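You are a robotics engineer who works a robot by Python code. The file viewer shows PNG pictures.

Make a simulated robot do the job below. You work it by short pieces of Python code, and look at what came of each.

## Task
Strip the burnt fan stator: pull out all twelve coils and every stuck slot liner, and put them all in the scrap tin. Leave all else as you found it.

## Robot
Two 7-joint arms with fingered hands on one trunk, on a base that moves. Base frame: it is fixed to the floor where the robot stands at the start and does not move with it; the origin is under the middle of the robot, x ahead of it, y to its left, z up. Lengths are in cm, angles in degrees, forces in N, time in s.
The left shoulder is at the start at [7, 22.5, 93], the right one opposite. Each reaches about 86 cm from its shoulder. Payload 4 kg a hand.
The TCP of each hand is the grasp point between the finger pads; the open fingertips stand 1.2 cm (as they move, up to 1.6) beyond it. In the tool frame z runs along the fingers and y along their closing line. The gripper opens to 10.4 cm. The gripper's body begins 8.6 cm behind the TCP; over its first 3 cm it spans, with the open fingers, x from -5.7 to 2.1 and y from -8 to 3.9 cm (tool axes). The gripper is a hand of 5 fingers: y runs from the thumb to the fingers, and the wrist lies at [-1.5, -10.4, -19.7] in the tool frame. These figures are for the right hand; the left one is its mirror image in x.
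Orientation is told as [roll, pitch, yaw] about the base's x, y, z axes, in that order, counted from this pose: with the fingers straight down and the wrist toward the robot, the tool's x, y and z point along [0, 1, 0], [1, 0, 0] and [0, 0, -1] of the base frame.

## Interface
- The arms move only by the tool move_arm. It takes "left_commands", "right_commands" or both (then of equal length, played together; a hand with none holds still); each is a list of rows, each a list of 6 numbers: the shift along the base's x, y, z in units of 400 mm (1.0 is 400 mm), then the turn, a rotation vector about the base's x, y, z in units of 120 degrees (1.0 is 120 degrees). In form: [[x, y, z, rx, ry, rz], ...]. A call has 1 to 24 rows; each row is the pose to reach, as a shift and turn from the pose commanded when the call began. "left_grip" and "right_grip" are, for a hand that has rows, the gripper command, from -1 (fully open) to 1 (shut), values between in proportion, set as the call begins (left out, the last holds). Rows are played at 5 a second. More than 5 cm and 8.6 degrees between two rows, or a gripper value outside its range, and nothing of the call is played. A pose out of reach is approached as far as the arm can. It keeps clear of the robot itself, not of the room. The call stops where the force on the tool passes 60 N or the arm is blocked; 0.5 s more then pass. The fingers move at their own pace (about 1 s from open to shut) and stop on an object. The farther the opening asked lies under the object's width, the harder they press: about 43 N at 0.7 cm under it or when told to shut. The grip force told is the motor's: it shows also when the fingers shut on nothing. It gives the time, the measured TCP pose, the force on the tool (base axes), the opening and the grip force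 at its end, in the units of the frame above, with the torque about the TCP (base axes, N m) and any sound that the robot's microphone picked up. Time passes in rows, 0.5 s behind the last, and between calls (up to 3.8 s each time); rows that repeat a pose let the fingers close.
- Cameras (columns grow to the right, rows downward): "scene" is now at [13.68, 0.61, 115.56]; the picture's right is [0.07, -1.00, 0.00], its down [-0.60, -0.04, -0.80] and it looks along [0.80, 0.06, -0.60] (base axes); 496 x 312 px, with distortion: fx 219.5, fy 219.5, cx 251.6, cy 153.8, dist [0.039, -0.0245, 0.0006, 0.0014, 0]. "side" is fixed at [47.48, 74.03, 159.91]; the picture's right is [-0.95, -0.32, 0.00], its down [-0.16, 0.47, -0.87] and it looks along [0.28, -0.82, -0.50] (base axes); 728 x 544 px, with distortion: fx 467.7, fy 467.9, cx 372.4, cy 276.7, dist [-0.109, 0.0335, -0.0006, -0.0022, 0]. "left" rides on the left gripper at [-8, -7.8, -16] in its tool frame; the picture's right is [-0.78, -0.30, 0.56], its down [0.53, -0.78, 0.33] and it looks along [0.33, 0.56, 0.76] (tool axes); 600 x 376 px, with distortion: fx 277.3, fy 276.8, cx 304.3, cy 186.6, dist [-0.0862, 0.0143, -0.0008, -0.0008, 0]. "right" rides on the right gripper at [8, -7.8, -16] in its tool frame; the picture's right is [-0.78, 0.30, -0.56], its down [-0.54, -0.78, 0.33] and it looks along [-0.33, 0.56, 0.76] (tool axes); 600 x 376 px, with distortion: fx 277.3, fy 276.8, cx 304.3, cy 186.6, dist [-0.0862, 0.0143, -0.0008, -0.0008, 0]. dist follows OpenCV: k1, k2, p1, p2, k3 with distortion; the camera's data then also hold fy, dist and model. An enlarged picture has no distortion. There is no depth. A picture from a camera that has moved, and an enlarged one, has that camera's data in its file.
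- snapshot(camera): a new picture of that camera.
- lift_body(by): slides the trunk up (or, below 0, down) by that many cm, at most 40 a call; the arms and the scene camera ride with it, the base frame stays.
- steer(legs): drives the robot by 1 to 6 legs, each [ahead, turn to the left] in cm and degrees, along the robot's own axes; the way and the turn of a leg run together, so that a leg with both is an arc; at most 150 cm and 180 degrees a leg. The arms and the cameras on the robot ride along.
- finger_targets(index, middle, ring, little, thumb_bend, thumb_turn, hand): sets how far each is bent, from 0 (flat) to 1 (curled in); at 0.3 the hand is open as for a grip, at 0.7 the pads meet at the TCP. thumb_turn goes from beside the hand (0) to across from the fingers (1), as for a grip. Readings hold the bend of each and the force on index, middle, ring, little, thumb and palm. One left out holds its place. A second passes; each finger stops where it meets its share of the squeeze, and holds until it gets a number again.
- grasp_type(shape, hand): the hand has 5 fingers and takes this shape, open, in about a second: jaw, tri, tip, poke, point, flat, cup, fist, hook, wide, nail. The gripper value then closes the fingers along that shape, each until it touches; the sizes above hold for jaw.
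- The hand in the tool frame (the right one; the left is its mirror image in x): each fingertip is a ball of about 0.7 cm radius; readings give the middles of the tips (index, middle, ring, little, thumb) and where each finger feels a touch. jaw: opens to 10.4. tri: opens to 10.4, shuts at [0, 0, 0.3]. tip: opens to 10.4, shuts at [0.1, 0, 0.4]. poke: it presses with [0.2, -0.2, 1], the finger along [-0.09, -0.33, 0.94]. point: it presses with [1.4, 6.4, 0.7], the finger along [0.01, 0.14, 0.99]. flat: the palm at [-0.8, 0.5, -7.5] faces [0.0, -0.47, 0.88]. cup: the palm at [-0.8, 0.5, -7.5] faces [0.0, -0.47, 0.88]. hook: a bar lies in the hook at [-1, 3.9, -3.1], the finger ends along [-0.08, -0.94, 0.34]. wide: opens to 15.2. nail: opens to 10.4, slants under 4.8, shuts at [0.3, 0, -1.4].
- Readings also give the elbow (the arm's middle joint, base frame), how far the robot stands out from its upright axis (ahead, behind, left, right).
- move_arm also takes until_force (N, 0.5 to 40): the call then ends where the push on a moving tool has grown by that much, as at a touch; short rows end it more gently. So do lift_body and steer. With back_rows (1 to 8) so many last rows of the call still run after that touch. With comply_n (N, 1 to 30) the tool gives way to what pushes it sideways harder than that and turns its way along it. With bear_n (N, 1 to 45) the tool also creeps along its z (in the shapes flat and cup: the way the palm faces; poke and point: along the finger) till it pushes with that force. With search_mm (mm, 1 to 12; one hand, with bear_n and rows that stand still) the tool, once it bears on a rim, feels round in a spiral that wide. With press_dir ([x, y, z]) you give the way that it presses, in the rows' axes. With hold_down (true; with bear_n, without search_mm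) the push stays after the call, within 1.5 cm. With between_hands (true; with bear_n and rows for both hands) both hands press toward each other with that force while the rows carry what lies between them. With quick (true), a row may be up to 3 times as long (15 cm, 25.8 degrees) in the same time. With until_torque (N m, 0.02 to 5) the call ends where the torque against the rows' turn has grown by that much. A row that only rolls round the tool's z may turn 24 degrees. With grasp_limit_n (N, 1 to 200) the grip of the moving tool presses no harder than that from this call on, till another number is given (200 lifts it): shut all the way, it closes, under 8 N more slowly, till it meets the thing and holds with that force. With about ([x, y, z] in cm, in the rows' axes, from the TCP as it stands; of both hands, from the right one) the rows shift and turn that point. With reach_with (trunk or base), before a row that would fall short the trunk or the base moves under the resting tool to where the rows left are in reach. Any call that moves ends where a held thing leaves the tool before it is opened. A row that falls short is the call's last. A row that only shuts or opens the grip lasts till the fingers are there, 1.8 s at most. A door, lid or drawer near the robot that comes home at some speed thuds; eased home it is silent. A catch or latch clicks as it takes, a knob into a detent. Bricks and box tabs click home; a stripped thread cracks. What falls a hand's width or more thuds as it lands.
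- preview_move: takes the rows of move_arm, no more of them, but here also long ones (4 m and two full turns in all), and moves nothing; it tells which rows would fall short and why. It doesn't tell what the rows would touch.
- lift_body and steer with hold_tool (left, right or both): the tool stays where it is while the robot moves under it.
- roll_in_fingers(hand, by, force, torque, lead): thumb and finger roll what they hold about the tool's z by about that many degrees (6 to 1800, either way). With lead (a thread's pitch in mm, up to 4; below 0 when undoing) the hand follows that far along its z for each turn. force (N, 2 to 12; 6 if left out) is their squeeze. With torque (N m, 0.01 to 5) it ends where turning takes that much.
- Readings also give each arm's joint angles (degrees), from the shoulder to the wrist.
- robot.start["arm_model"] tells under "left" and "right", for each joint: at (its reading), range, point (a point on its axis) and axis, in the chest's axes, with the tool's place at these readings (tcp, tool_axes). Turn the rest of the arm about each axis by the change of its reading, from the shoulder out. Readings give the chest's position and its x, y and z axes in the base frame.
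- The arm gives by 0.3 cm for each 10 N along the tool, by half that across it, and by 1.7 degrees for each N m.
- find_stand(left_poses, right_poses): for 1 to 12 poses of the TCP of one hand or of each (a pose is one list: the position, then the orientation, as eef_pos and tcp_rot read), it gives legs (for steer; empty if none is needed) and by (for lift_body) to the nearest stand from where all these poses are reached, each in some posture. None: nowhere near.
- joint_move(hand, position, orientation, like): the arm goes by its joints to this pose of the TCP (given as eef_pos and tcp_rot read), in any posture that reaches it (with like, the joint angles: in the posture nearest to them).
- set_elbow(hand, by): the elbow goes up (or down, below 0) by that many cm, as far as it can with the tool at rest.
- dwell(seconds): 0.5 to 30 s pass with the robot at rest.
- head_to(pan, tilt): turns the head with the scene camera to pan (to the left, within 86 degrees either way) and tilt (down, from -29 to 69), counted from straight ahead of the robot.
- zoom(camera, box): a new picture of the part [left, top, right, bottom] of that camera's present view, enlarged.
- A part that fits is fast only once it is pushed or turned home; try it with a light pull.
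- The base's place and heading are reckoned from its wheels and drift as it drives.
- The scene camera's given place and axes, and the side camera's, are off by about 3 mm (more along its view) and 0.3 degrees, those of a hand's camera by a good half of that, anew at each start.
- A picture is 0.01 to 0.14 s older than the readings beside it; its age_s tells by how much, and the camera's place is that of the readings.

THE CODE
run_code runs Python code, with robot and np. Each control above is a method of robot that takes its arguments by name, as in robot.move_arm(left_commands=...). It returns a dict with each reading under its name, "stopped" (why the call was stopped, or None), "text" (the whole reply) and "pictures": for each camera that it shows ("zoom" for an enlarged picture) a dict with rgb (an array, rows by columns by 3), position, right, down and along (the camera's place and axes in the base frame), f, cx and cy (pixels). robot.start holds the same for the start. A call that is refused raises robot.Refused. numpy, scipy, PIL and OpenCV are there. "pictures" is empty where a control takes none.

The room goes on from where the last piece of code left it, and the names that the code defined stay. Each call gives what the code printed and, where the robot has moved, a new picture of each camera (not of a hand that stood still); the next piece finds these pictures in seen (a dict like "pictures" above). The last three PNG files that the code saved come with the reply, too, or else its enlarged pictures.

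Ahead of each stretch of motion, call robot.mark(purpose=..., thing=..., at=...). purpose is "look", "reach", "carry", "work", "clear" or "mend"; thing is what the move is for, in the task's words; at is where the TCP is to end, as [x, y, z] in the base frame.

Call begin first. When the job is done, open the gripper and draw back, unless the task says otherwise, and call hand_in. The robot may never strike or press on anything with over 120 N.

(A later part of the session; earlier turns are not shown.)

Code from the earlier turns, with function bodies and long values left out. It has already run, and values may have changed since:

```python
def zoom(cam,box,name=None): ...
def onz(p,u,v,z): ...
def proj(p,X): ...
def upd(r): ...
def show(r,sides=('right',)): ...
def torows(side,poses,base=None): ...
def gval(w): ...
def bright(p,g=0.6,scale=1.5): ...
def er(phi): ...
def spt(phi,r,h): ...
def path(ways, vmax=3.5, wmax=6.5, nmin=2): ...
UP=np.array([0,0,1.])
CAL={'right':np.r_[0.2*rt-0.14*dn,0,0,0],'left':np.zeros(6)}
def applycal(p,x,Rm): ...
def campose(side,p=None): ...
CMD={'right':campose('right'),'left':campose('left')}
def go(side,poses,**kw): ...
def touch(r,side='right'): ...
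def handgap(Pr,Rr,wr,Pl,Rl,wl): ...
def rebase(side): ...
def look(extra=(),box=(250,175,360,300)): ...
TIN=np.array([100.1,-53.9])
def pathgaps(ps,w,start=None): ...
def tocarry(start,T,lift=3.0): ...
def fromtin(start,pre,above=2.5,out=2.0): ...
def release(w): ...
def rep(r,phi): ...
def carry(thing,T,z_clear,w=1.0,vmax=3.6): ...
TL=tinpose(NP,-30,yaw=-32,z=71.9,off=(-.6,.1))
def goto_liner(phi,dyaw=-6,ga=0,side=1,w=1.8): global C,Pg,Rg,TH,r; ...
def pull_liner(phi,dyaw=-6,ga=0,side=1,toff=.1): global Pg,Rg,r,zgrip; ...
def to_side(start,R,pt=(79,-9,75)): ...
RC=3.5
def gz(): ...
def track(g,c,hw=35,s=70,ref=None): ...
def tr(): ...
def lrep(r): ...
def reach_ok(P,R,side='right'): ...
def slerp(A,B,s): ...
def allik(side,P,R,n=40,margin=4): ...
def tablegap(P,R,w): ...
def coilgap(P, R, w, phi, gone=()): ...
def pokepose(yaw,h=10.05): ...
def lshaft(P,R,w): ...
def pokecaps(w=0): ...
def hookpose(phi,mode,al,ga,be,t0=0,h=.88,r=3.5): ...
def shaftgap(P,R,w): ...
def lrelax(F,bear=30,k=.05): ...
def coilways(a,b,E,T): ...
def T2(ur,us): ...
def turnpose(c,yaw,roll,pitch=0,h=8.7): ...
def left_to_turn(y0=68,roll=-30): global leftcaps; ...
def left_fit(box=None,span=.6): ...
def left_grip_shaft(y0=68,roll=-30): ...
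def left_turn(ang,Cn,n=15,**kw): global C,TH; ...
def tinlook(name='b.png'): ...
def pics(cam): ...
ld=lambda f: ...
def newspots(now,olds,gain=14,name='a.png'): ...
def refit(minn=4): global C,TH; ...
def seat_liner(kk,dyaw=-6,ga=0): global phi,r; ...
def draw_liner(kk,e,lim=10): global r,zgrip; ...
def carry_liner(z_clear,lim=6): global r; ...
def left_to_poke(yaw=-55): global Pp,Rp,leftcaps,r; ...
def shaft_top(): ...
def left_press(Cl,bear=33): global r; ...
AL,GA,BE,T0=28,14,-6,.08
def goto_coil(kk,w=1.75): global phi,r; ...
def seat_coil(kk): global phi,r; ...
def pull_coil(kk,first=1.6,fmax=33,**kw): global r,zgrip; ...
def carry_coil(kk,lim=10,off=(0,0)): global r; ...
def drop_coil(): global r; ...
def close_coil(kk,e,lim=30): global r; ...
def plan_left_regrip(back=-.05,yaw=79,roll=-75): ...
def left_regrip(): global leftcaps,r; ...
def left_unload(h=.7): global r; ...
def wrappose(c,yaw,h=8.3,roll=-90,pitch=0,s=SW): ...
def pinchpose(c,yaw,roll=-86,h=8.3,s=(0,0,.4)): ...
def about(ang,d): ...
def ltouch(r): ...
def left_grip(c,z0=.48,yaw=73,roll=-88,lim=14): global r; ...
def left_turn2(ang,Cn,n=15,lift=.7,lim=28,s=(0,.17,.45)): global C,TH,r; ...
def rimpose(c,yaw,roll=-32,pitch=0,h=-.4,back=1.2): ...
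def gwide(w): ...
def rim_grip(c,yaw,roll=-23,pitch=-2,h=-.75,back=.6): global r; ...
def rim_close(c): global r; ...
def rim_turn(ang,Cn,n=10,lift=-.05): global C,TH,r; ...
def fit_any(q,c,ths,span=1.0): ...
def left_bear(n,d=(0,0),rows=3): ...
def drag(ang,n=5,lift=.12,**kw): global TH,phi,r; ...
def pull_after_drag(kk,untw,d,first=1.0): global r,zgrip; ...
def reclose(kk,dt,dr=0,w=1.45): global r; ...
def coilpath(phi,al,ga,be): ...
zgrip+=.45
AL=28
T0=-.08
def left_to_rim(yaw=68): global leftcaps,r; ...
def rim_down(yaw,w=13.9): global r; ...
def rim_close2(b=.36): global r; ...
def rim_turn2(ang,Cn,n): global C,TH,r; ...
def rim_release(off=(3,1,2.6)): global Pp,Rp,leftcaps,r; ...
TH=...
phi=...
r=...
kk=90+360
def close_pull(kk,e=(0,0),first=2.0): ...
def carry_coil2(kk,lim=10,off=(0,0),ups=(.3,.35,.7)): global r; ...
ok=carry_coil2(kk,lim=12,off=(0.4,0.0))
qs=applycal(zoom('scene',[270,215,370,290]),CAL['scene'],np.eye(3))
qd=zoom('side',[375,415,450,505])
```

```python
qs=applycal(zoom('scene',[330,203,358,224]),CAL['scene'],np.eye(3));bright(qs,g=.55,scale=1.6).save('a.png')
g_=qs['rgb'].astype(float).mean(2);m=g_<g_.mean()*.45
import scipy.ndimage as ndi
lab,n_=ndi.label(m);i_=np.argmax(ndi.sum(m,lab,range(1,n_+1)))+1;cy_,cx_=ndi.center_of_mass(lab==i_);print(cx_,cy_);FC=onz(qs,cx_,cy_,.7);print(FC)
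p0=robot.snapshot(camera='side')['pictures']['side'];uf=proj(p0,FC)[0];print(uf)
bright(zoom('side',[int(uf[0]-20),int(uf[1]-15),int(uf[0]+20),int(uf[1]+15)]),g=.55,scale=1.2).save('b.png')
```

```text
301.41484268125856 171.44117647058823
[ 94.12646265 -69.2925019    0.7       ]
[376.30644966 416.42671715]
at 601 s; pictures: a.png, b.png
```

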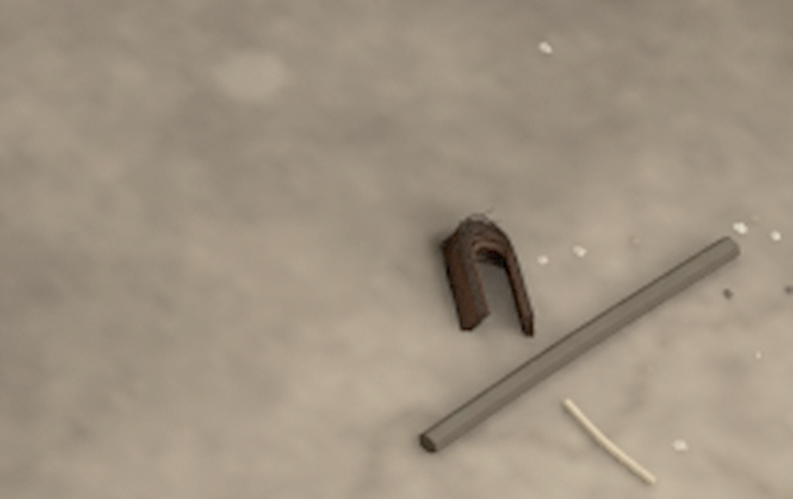

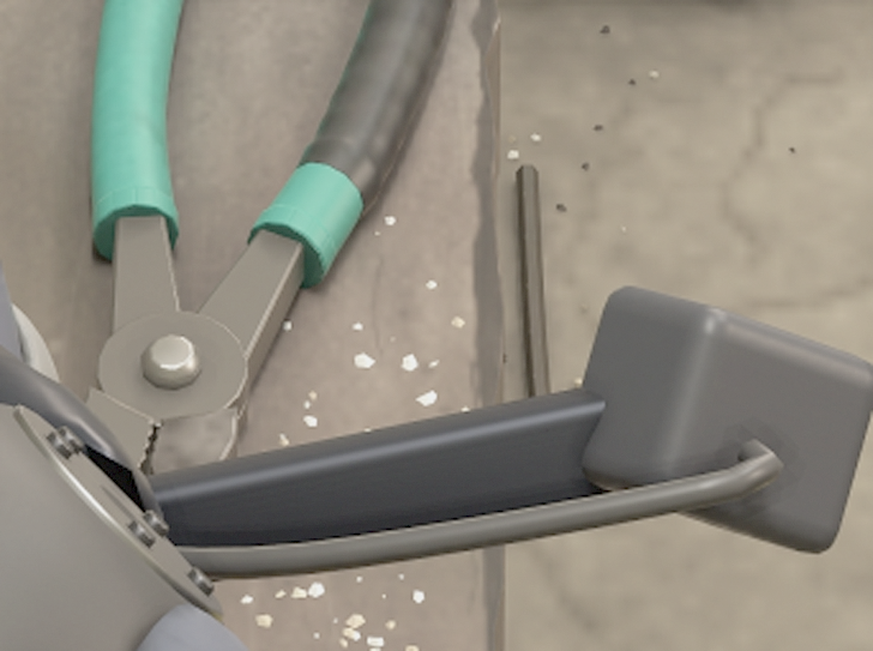

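```python
FLOORCOIL=FC.copy()
def goto_coil(kk,w=1.75,skip=False):
    global r,phi
    phi=TH+kk;P,R,yaw=hookpose(phi,'i',AL,GA,BE,T0);a,b=rebase('right');CMD['left']=campose('left')
    X=np.r_[R[:2,0],0];X/=np.linalg.norm(X);P=P+er(phi)*.2
    ways=[(a,b),(a+[-5,4.5,2.4],slerp(b,R,.06)),(np.array([83.,-26,73.5]),slerp(b,R,.55 if not skip else .45)),(P+UP*3.0-X*5.0,slerp(b,R,.97)),(P+UP*1.85-X*1.3,R),(P+UP*1.45-X*.1,R)]
    if skip: ways.pop(1)
    ps=path(ways,vmax=4);g=pathgaps(ps,w);print(len(ps),g)
    pv=robot.preview_move(right_commands=torows('right',ps,CMD['right']))['text']
    if not pv.startswith('every') or min(v for k,v in g.items() if k!='shaft')<.25 or g['shaft']<-.1: print(pv[:300]);return False
    robot.mark(purpose='reach',thing='coil',at=list(P))
    r=go('right',ps+[ps[-1]],grip=gval(w));print(refit());phi=TH+kk;rep(r,phi);print('left',r['left_wrist_force'],r['left_fingertips'][0])
    return r['stopped'] is None
kk=120+360
ok=goto_coil(kk,skip=True);print(ok)
if ok: e=seat_coil(kk);print(r['left_wrist_force'])
```

```text
13 {'motor': 4.9, 'bottle': 18.2, 'st2': 10.3, 'tin': 10.9, 'table': 2.0, 'shaft': 0.1, 'left': 0.9}
(array([  78.937,    3.604, -275.849]), 7, 0.006)
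t 603.9 tcp [76.13, 1.8, 67.4] F(r,t,z) [2.5, 1.2, -0.9] w 1.75 gf 0.0 ff [2.4, 0.0] tips [[1.91, 0.22, 2.09], [4.82, -1.48, 1.81]] touch [[0.58, 1.08, 2.82]] [] 
left [2.9, -2.3, 33.3] [-0.21, 0.41, 0.34]
True
(array([  78.818,    3.567, -275.807]), 7, 0.003)
t 605.0 tcp [76.39, 1.52, 66.23] F(r,t,z) [1.5, -0.6, 4.6] w 1.76 gf 0.2 ff [0.0, 4.9] tips [[2.03, 0.61, 1.06], [4.96, -0.92, 0.94]] touch [[5.06, -0.77, 0.01]] [] 
err [0.   0.08]
[4.3, -3.6, 32.4]
at 605 s; pictures: scene, right, side, a.png
```

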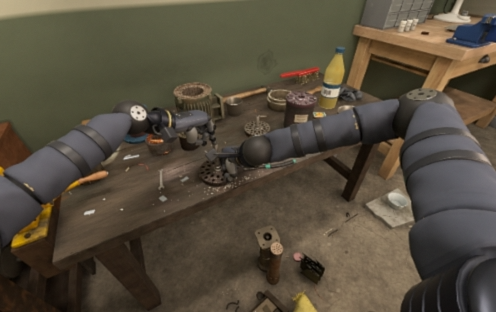

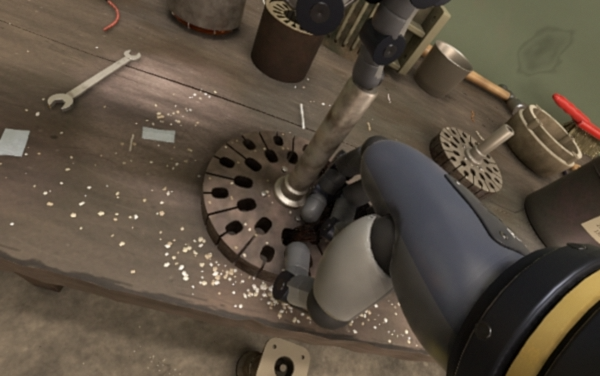

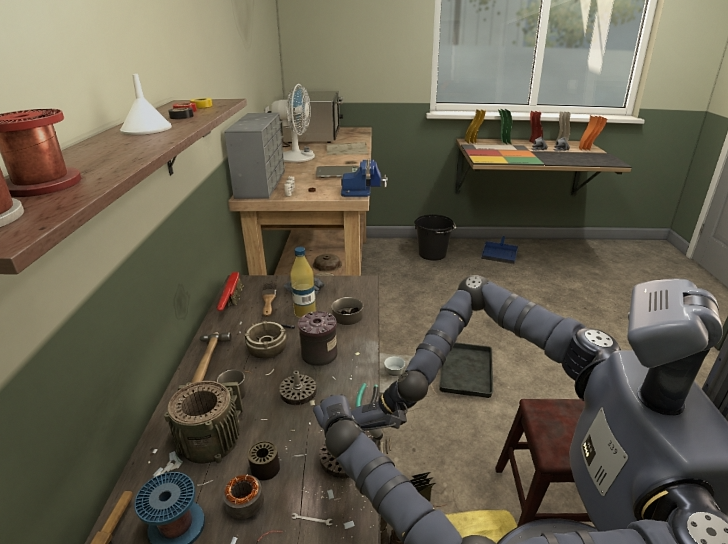

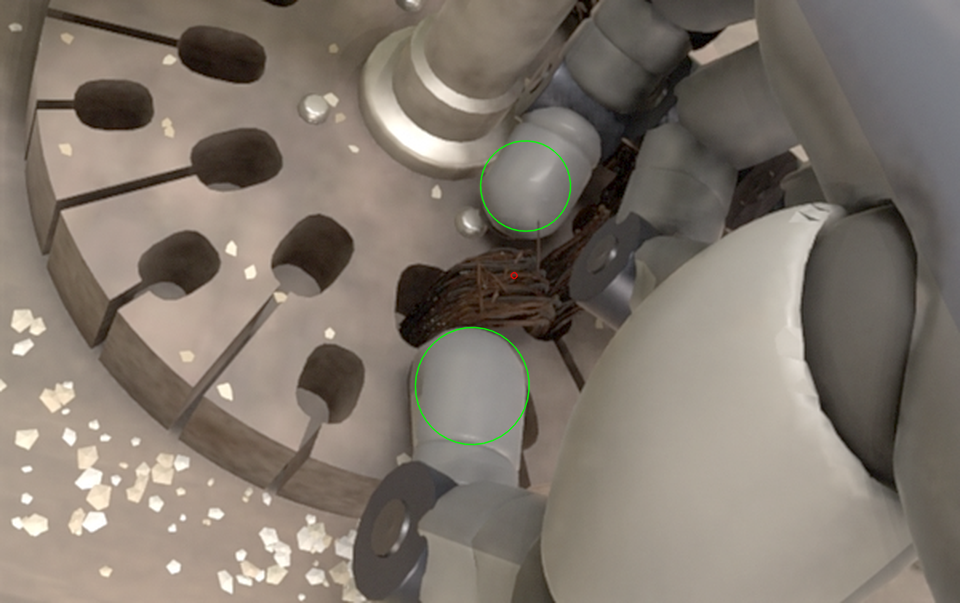

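```python
def pull_coil2(kk,tot=3.0,fr=(.2,.4,.58,.73,.87,1)):
    global r,zgrip
    phi=TH+kk;a,b=rebase('right');zgrip=a[2]
    robot.mark(purpose='work',thing='coil',at=list(a+UP*tot))
    r=go('right',[(a+UP*tot*s,b) for s in fr]);Fm=rep(r,phi)
    while not (r['stopped'] or 'heard' in r['text'] or Fm[2]<-33 or Fm[2]>-6 or tot>3.7):
        a,b=CMD['right'];r=go('right',[(a+UP*.25,b),(a+UP*.45,b)]);tot+=.45;Fm=rep(r,phi);print('    ',r['right_fingertips'][::4],r['left_wrist_force'])
    print('rise',round(campose('right')[0][2]-zgrip,2),r['right_fingertips'][::4],touch(r),r['right_finger forces'],r['left_wrist_force'])
    look([spt(phi,RC,1.15)],box=(235,170,365,300))
    p0=robot.snapshot(camera='scene')['pictures']['scene'];u=proj(p0,spt(0,0,1))[0]
    bright(zoom('scene',[int(u[0]-22),int(u[1]-20),int(u[0]+26),int(u[1]+15)]),g=.5,scale=1.6).save('b.png')
    return 'pop' in r['text']
def close_pull(kk,e=(0,0)):
    tp,tc=close_coil(kk,np.array(e,float));hook=len(tc)>1 and tc[0][2]>.68 and tp[0][0]>2.42;print('hook',hook)
    return pull_coil2(kk) if hook else False
ok=close_pull(kk);print(ok)
```

```text
t 607.0 tcp [76.25, 1.53, 66.27] F(r,t,z) [1.2, -2.9, 3.4] w 0.52 gf 29.9 ff [23.8, 27.3] tips [[2.56, 0.23, 0.93], [4.56, -0.61, 0.93]] touch [[2.93, 0.19, 0.79], [3.85, -0.65, 0.29]] [] 
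[[0.38, 0.9, -1.39], [0.16, -1.24, -1.66]] ['left_mean force: [3.95, -3.47, 32.19]', 'right_mean force: [-2.8, 1.48, 3.38]', 'right_touch: [[0.21, 0.55, -1.32], -, -, -, [0.37, -0.71, -0.89]]']
hook True
t 609.3 tcp [76.12, 1.45, 69.02] F(r,t,z) [0.1, -0.8, -0.4] w 0.02 gf 16.5 ff [0.1, 0.0] tips [[3.05, -0.3, 3.88], [3.96, -0.28, 3.91]] touch None ['heard: pop'] 
rise 2.93 [[0.53, 0.23, -1.46], [0.09, -0.54, -1.68]] ['heard: pop'] [0.1, 0.0, 0.0, 0.0, 0.0, 0.0] [4.3, -3.1, 31.9]
True
at 610 s; pictures: scene, right, side, a.png, b.png
```

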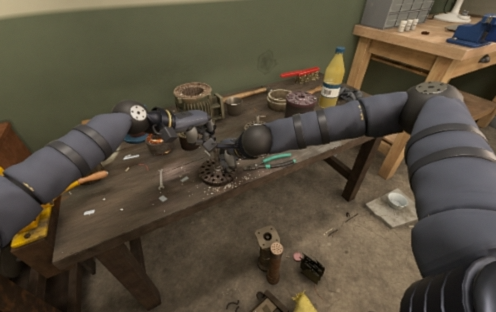

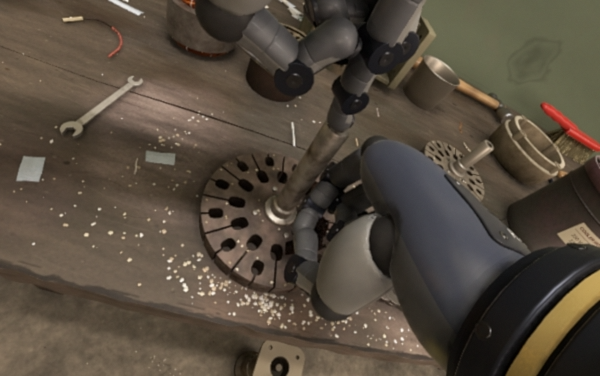

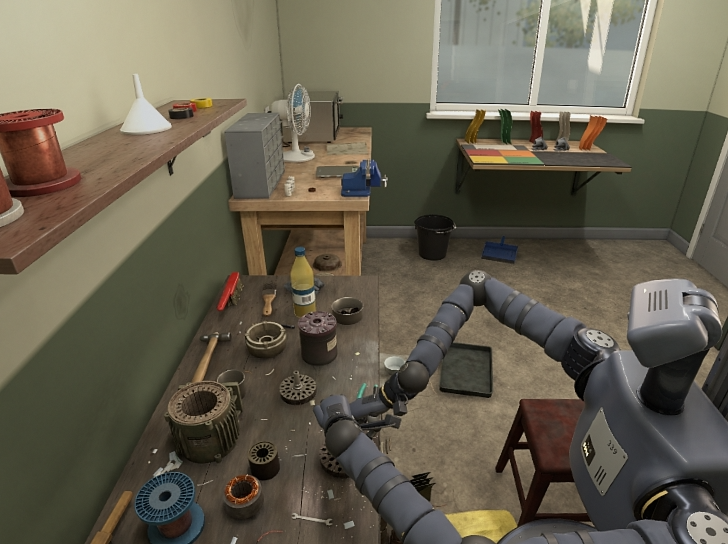

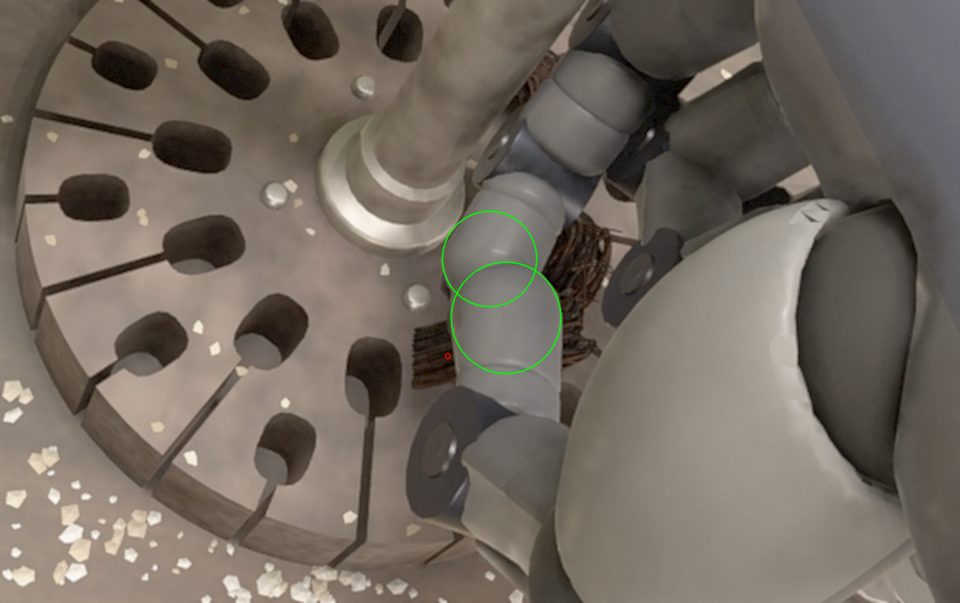

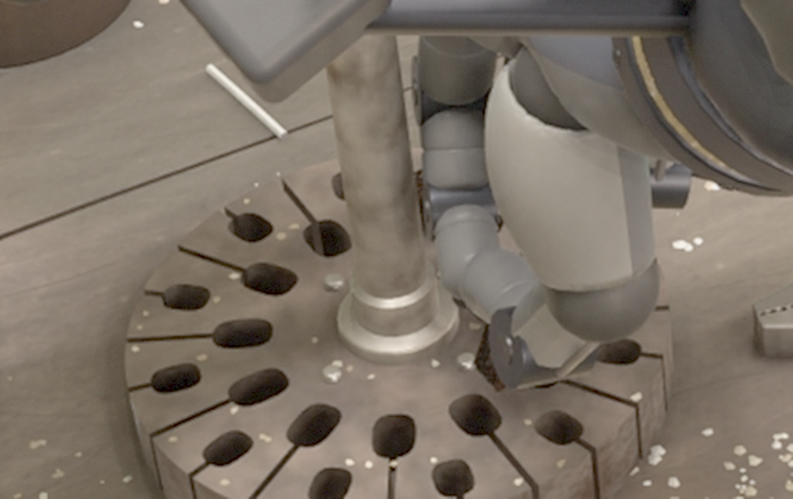

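```python
a,b=rebase('right');phi=TH+kk
robot.mark(purpose='mend',thing='coil',at=list(a))
r=go('right',[(a+er(phi)*.2+er(phi+90)*.15,b),(a+er(phi)*.45+er(phi+90)*.3,b)],grip=gval(2.6));print(refit());phi=TH+kk;rep(r,phi)
a,b=campose('right');q=applycal(zoom('right',[265,205,345,275]),CAL['right'],b);bright(q,g=.45,scale=1.6).save('a.png')
p0=robot.snapshot(camera='scene')['pictures']['scene'];us=proj(p0,spt(phi+10,RC,.5))[0]
qs=applycal(zoom('scene',[int(us[0]-12),int(us[1]-9),int(us[0]+12),int(us[1]+8)]),CAL['scene'],np.eye(3));bright(qs,g=.45,scale=1.6).save('b.png')
p0=robot.snapshot(camera='left')['pictures']['left'];ul=proj(p0,spt(phi+10,RC,1))[0]
ql=applycal(zoom('left',[int(ul[0]-35),int(ul[1]-28),int(ul[0]+35),int(ul[1]+28)]),CAL['left'],campose('left')[1]);bright(ql,g=.5,scale=1.5).save('c.png')
```

```text
(array([  79.102,    3.486, -275.836]), 10, 0.006)
t 610.4 tcp [76.2, 0.96, 69.15] F(r,t,z) [0.1, 0.1, -0.6] w 2.69 gf 0.1 ff [0.0, 1.9] tips [[2.21, 1.21, 3.99], [5.88, -1.04, 3.52]] touch [[5.82, -0.78, 2.78]] []
at 611 s; pictures: scene, right, side, a.png, b.png, c.png
```

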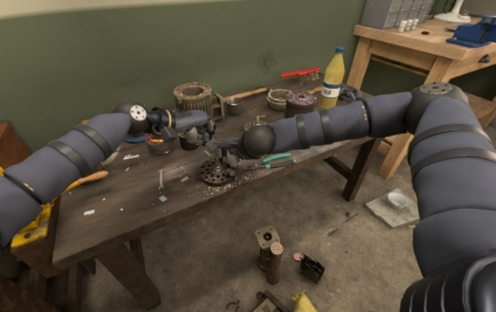

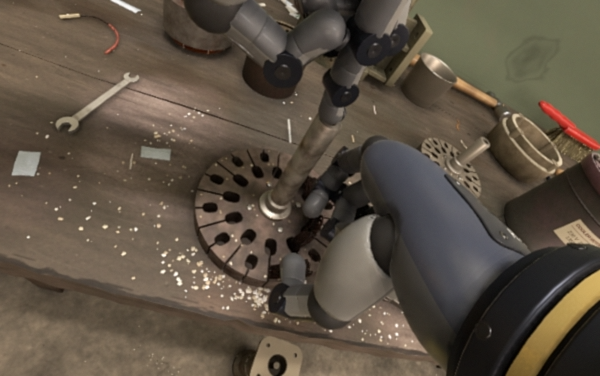

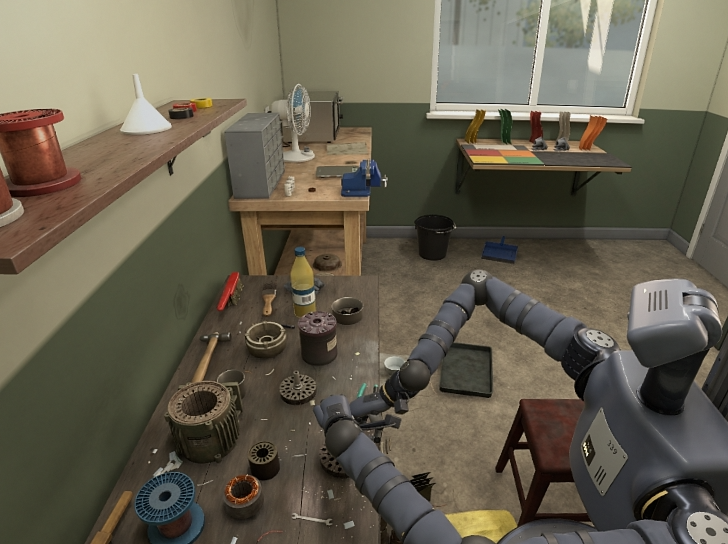

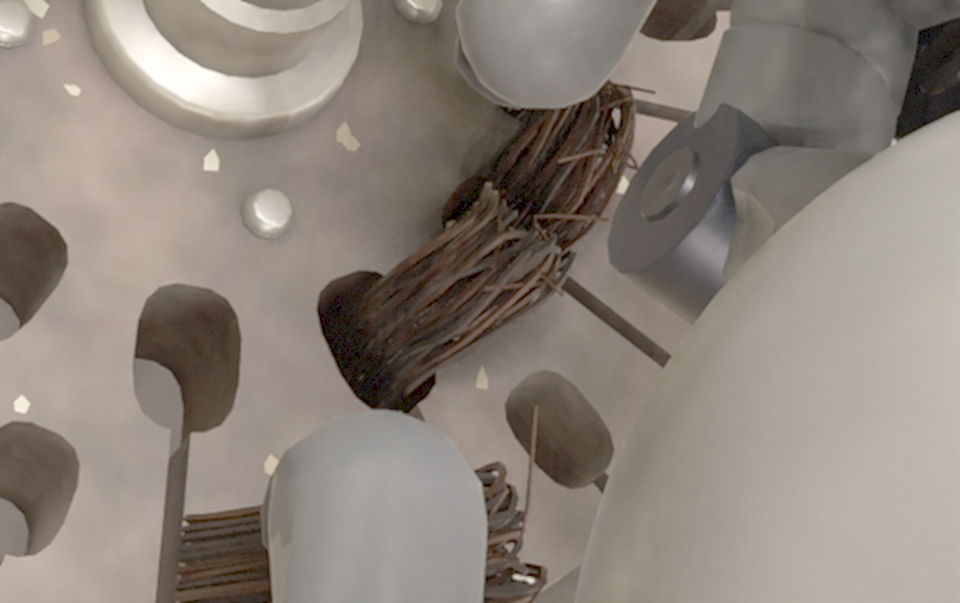

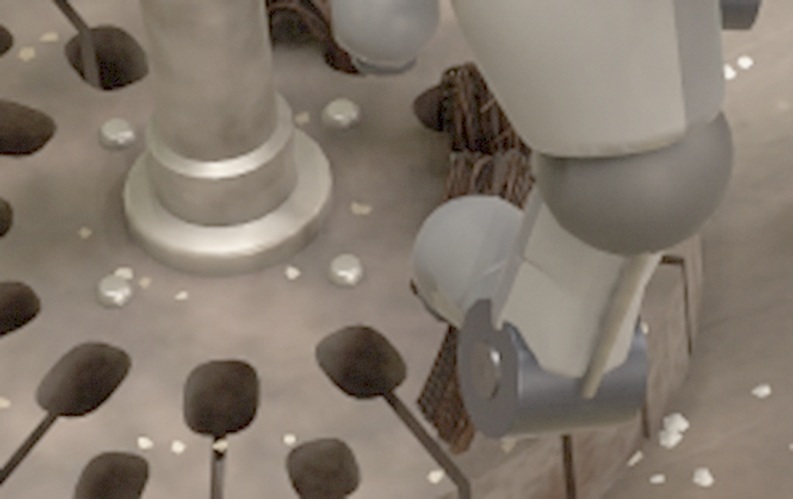

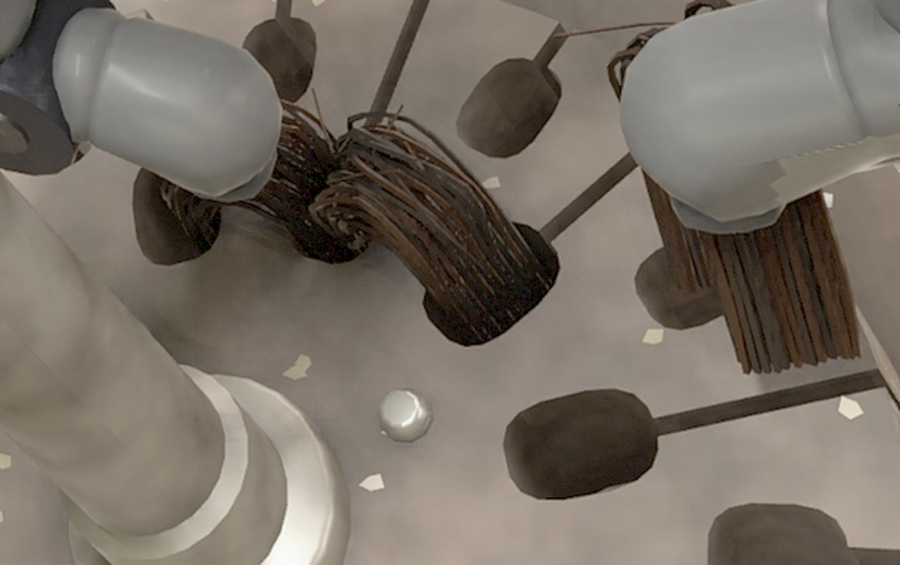

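```python
a,b=rebase('right');CMD['left']=campose('left');T=(TL[0]+np.array([.7,-.1,.6]),TL[1])
ways=[(a,b),(a+np.array([.3,-1.6,.7]),slerp(b,T[1],.03)),(np.array([81.,-8,70.3]),slerp(b,T[1],.25)),(np.array([88.,-28,70.6]),slerp(b,T[1],.6)),(np.array([92.,-42,73.3]),slerp(b,T[1],.85)),(T[0]+[-4.2,4.2,4.0],slerp(b,T[1],.95)),(T[0]+[-1.0,.9,2.9],T[1]),T]
ps=path(ways,vmax=4.0);g=pathgaps(ps,2.6);print(len(ps),g)
print([(p_+t_@np.array([.2,-1.8,2.0])).round(1).tolist() for p_,t_ in ps])
pv=robot.preview_move(right_commands=torows('right',ps,CMD['right']))['text'];print(pv[:100])
if pv.startswith('every') and min(g.values())>.3:
    robot.mark(purpose='carry',thing='coil',at=list(T[0]))
    r=go('right',ps);show(r);print(touch(r),r['right_fingertips'][::4],r['right_bend'])
    tinlook('a.png');bright(zoom('side',[326,284,368,326]),g=.6,scale=1.1).save('b.png')
```

```text
18 {'motor': 1.5, 'bottle': 7.9, 'st2': 6.2, 'tin': 1.2, 'table': 3.9, 'shaft': 1.4, 'left': 2.1}
[[75.0, -0.4, 67.8], [76.1, -2.5, 67.9], [77.9, -4.9, 68.0], [79.8, -7.8, 68.1], [81.3, -11.2, 68.1], [82.8, -15.0, 68.1], [84.3, -19.1, 68.1], [85.7, -23.4, 68.1], [87.2, -27.7, 68.1], [88.5, -32.1, 68.6], [89.7, -36.4, 69.5], [91.0, -40.4, 70.5], [92.5, -44.0, 71.6], [94.2, -47.3, 72.9], [96.0, -50.0, 73.3], [98.2, -52.3, 72.7], [99.5, -53.4, 71.4], [100.0, -53.9, 69.3]]
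every row is in reach
right fingertips at the last pose, as now bent (base frame): [[101.1, -54.8, 7
t 614.6 stopped None
  right [99.95, -54.35, 71.87] [0.5, -29.7, -32.0] F [-0.1, 1.4, 0.8] w 2.6 gf 0.1 ff [0.1, 0.1, 0.0, 0.0, 1.1, 0.0]
['right_touch: [-, -, -, -, [-0.03, -1.92, -0.67]]'] [[0.19, 2.04, -1.42], [0.34, -2.14, -1.39]] [0.71, 0.93, 0.95, 0.96, 0.5, 1.0]
at 615 s; pictures: scene, right, side, a.png, b.png
```

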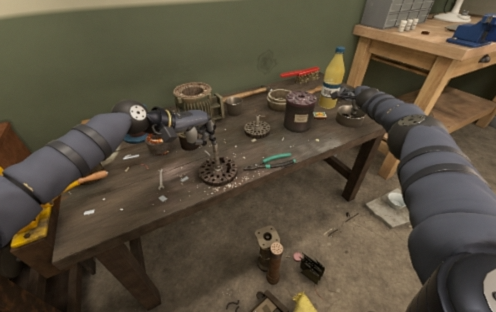

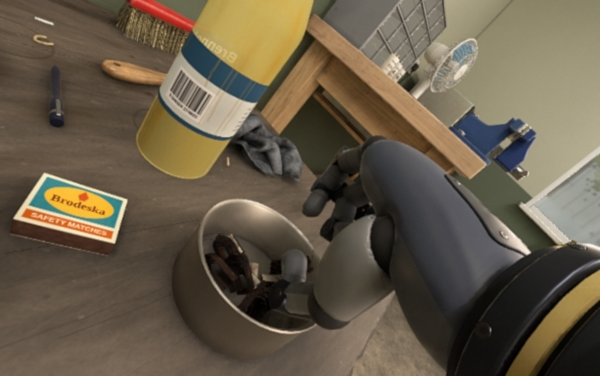

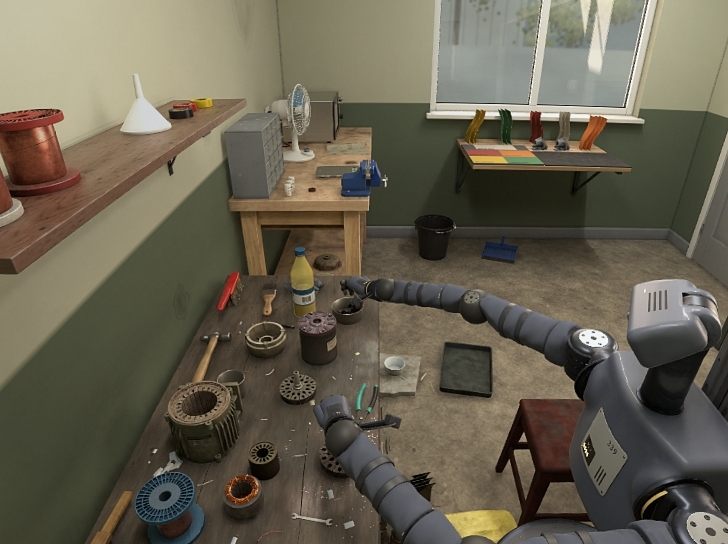

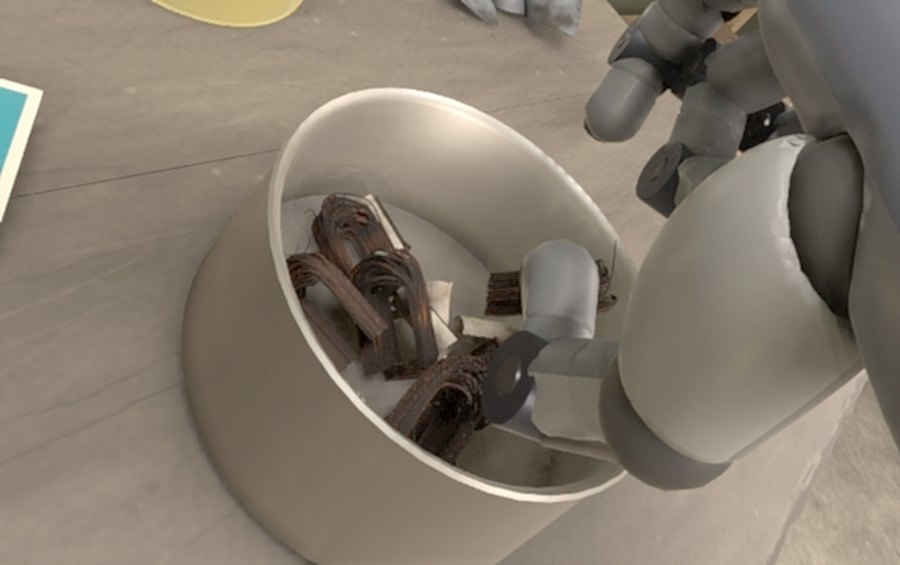

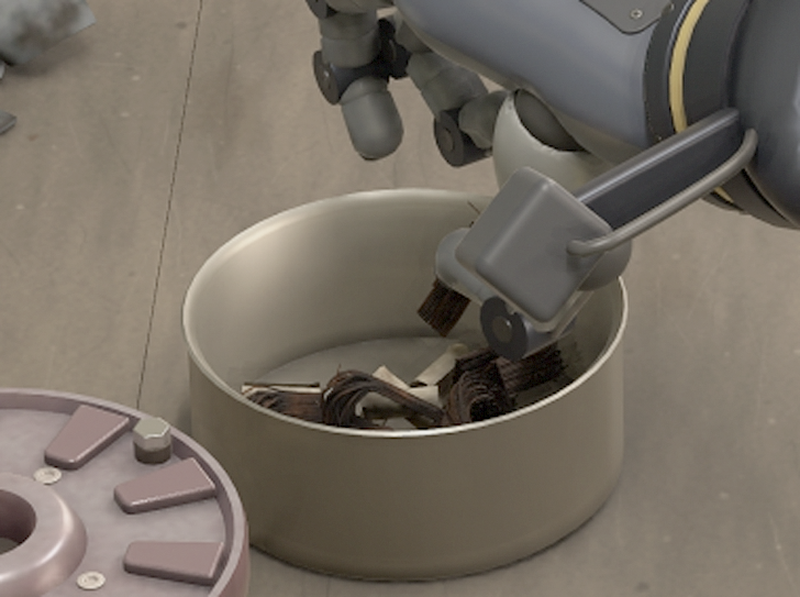

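```python
robot.mark(purpose='clear',thing='scrap tin',at=list(CMD['right'][0]))
for i_ in range(3):
    r=upd(robot.dwell(seconds=1.5));print(r['t'],r['right_finger forces'])
    if r['right_finger forces'][4]<.3: break
tinlook('a.png');bright(zoom('side',[326,284,368,326]),g=.6,scale=1.1).save('b.png')
```

```text
616.2 [0.1, 0.1, 0.0, 0.0, 1.0, 0.0]
617.8 [0.0, 0.1, 0.1, 0.0, 0.9, 0.0]
619.4 [0.1, 0.0, 0.0, 0.1, 1.0, 0.0]
at 620 s; pictures: scene, side, a.png, b.png
```

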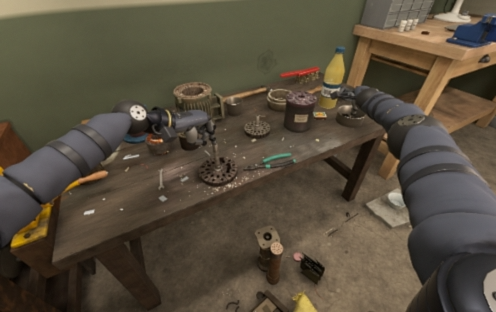

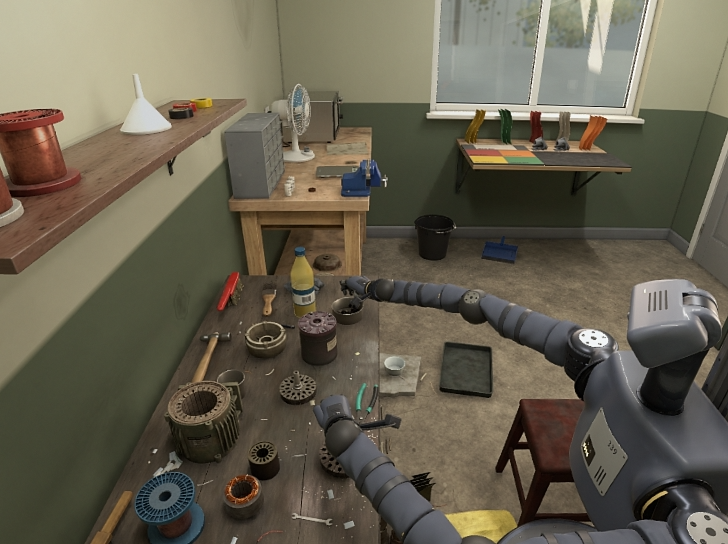

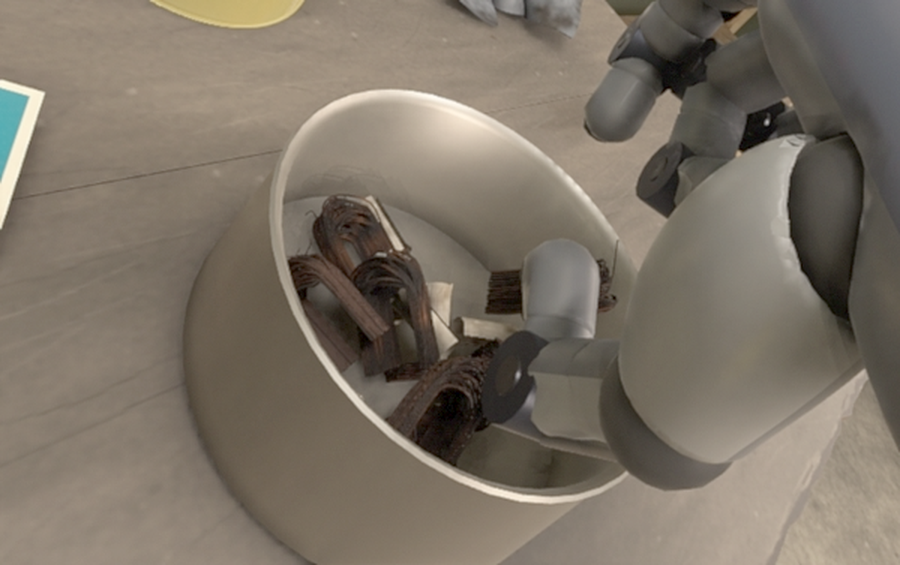

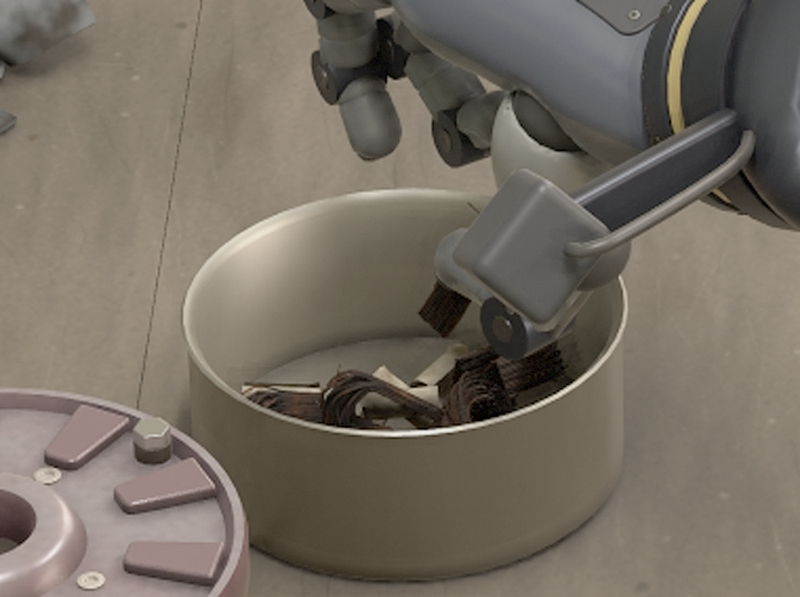

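```python
a,b=CMD['right'];robot.mark(purpose='mend',thing='coil',at=list(a-UP*.7))
r=go('right',[(a-UP*.3+np.array([-.2,.1,0]),b),(a-UP*.7+np.array([-.4,.2,0]),b)],grip=gval(.7),grasp_limit_n=6);print(r['right_finger forces'],r['right_fingertips'][::4],touch(r))
if r['right_finger forces'][4]>.3:
    r=upd(robot.finger_targets(index=.7,hand='right'));print(r['right_finger forces'],r['right_fingertips'][::4],touch(r),r['right_bend'])
tinlook('a.png');bright(zoom('side',[326,284,368,326]),g=.6,scale=1.1).save('b.png')
```

```text
[0.0, 0.1, 0.0, 0.0, 0.7, 0.0] [[0.36, 1.08, -1.25], [0.31, -1.5, -1.5]] ['right_touch: [-, -, -, -, [-0.05, -1.34, -0.73]]']
[0.0, 0.0, 0.1, 0.1, 0.1, 0.0] [[0.51, 0.28, -1.45], [0.3, -1.16, -1.74]] ['left_mean force: [2.93, -2.65, 32.9]', 'right_mean force: [0.08, -0.07, -0.14]'] [0.77, 0.95, 0.97, 0.98, 1.0, 1.0]
at 622 s; pictures: scene, right, side, a.png, b.png
```

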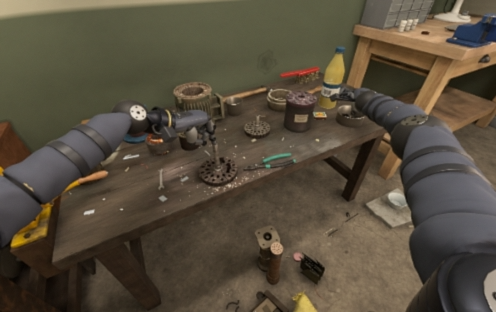

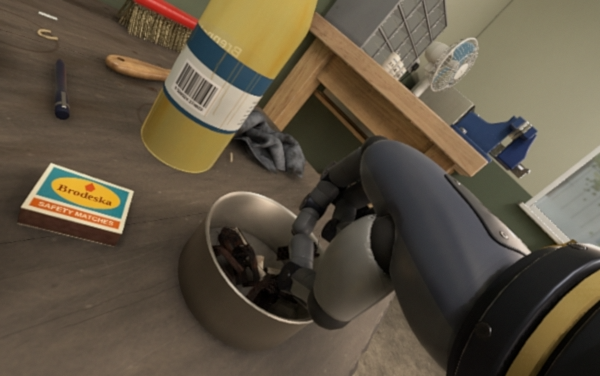

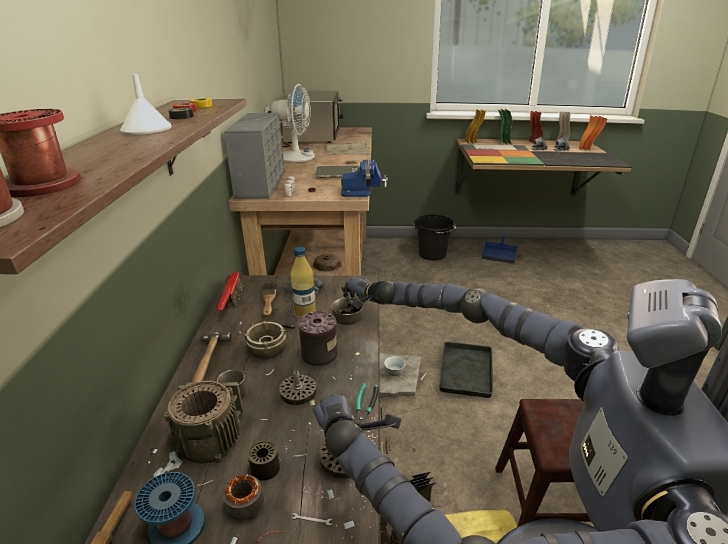

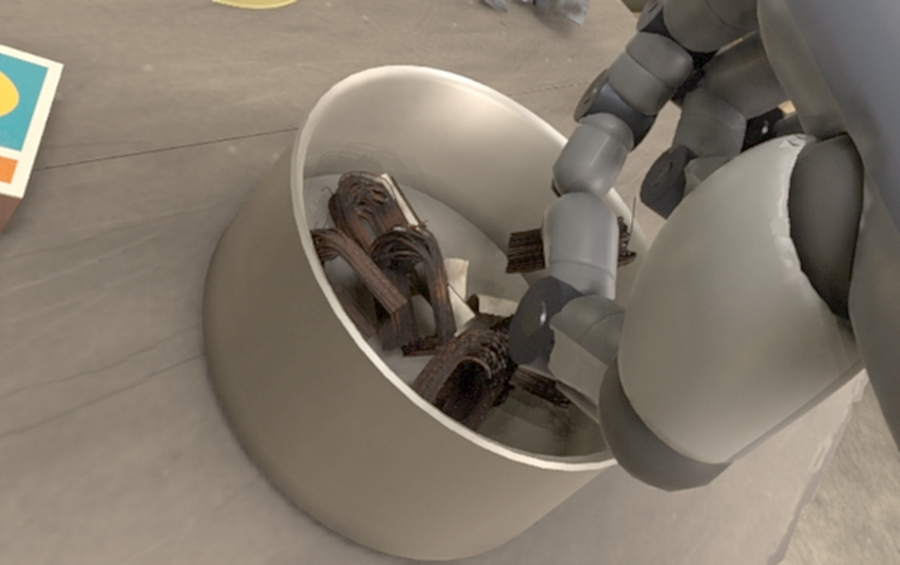

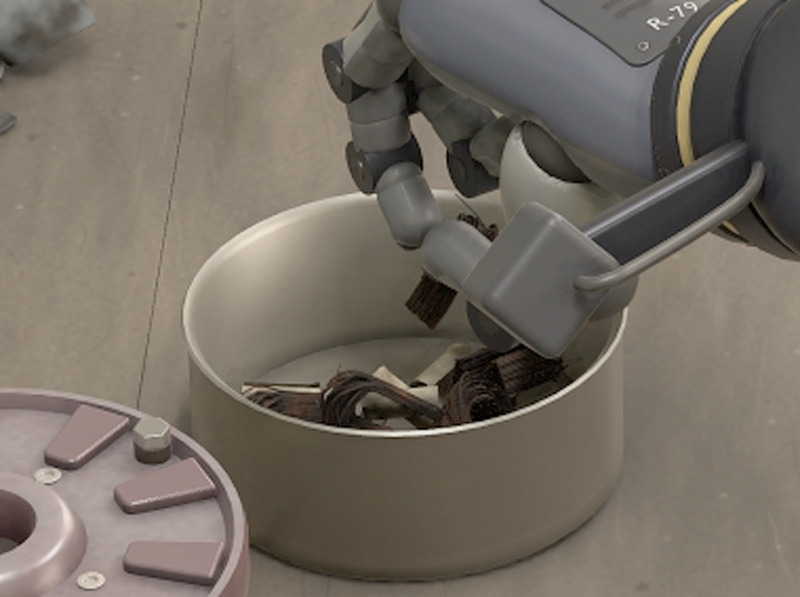

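```python
r=upd(robot.finger_targets(middle=.7,hand='right'));print(r['right_finger forces'],r['right_fingertips'],touch(r),r['right_bend'])
tinlook('a.png');bright(zoom('side',[326,284,368,326]),g=.6,scale=1.1).save('b.png')
```

```text
[0.0, 0.0, 0.0, 0.0, 0.1, 0.1] [[0.4, -0.02, -1.21], [-0.87, -0.28, -4.48], [-2.49, -0.77, -5.75], [-3.61, -0.79, -6.4], [0.21, -1.08, -1.64]] ['left_mean force: [2.93, -2.44, 32.61]', 'right_mean force: [0.24, -0.22, 0.0]'] [0.77, 0.91, 0.97, 0.98, 1.0, 1.0]
at 623 s; pictures: scene, side, a.png, b.png
```

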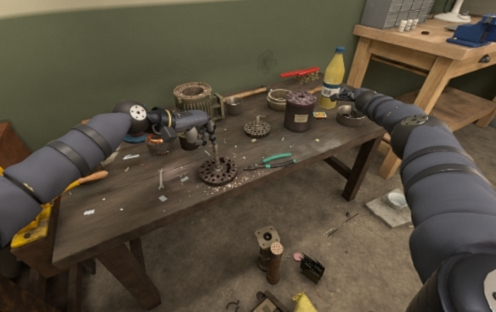

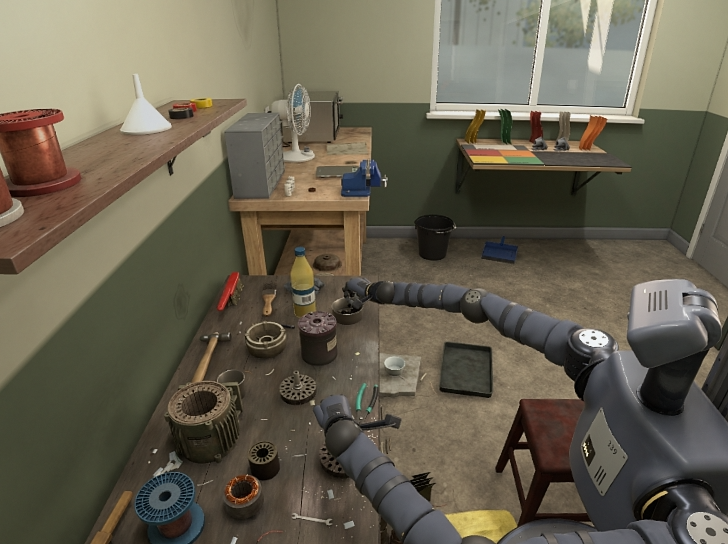

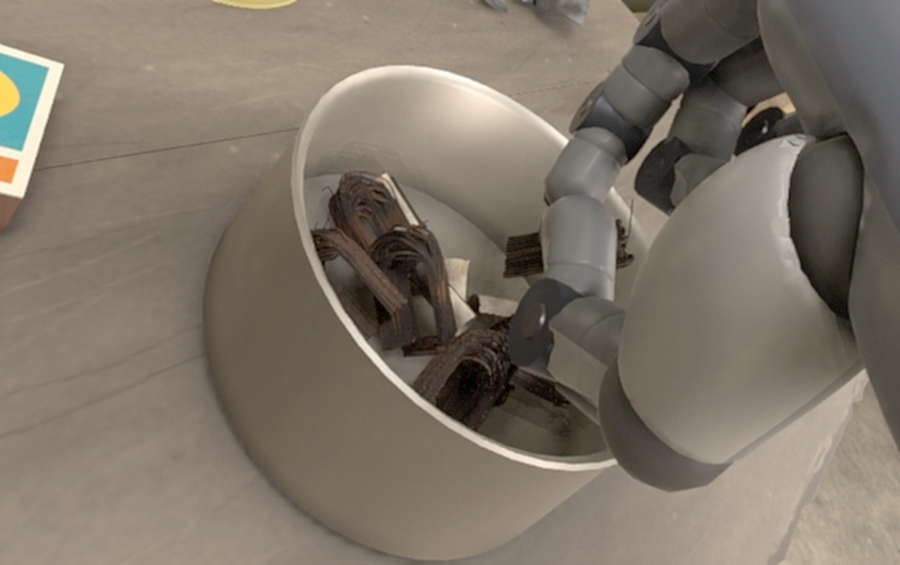

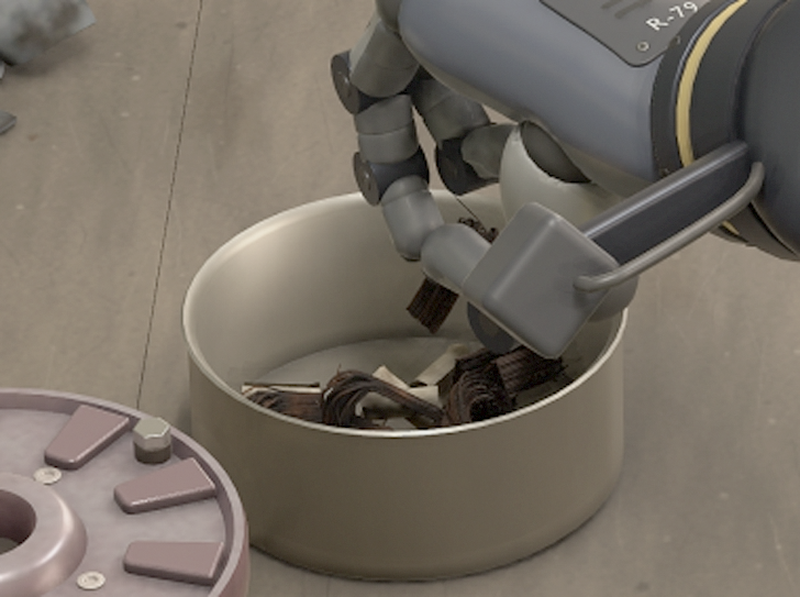

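```python
a,b=campose('right');qr=applycal(zoom('right',[225,215,345,320]),CAL['right'],b);bright(qr,g=.45,scale=1.6).save('a.png')
qd=zoom('side',[338,292,362,316]);bright(qd,g=.5,scale=1.3).save('b.png')
p0=robot.snapshot(camera='scene')['pictures']['scene'];us=proj(p0,np.r_[TIN,69.5])[0]
qs=applycal(zoom('scene',[int(us[0]-16),int(us[1]-12),int(us[0]+16),int(us[1]+10)]),CAL['scene'],np.eye(3));bright(qs,g=.5,scale=1.8).save('c.png')
print(a,[(a+b@np.array(t_)).round(2) for t_ in r['right_fingertips'][::4]])
```

```text
[ 99.8276047  -54.05428495  71.26028408] [array([ 99.51, -53.39,  72.3 ]), array([ 98.44, -52.96,  72.15])]
at 623 s; pictures: a.png, b.png, c.png
```

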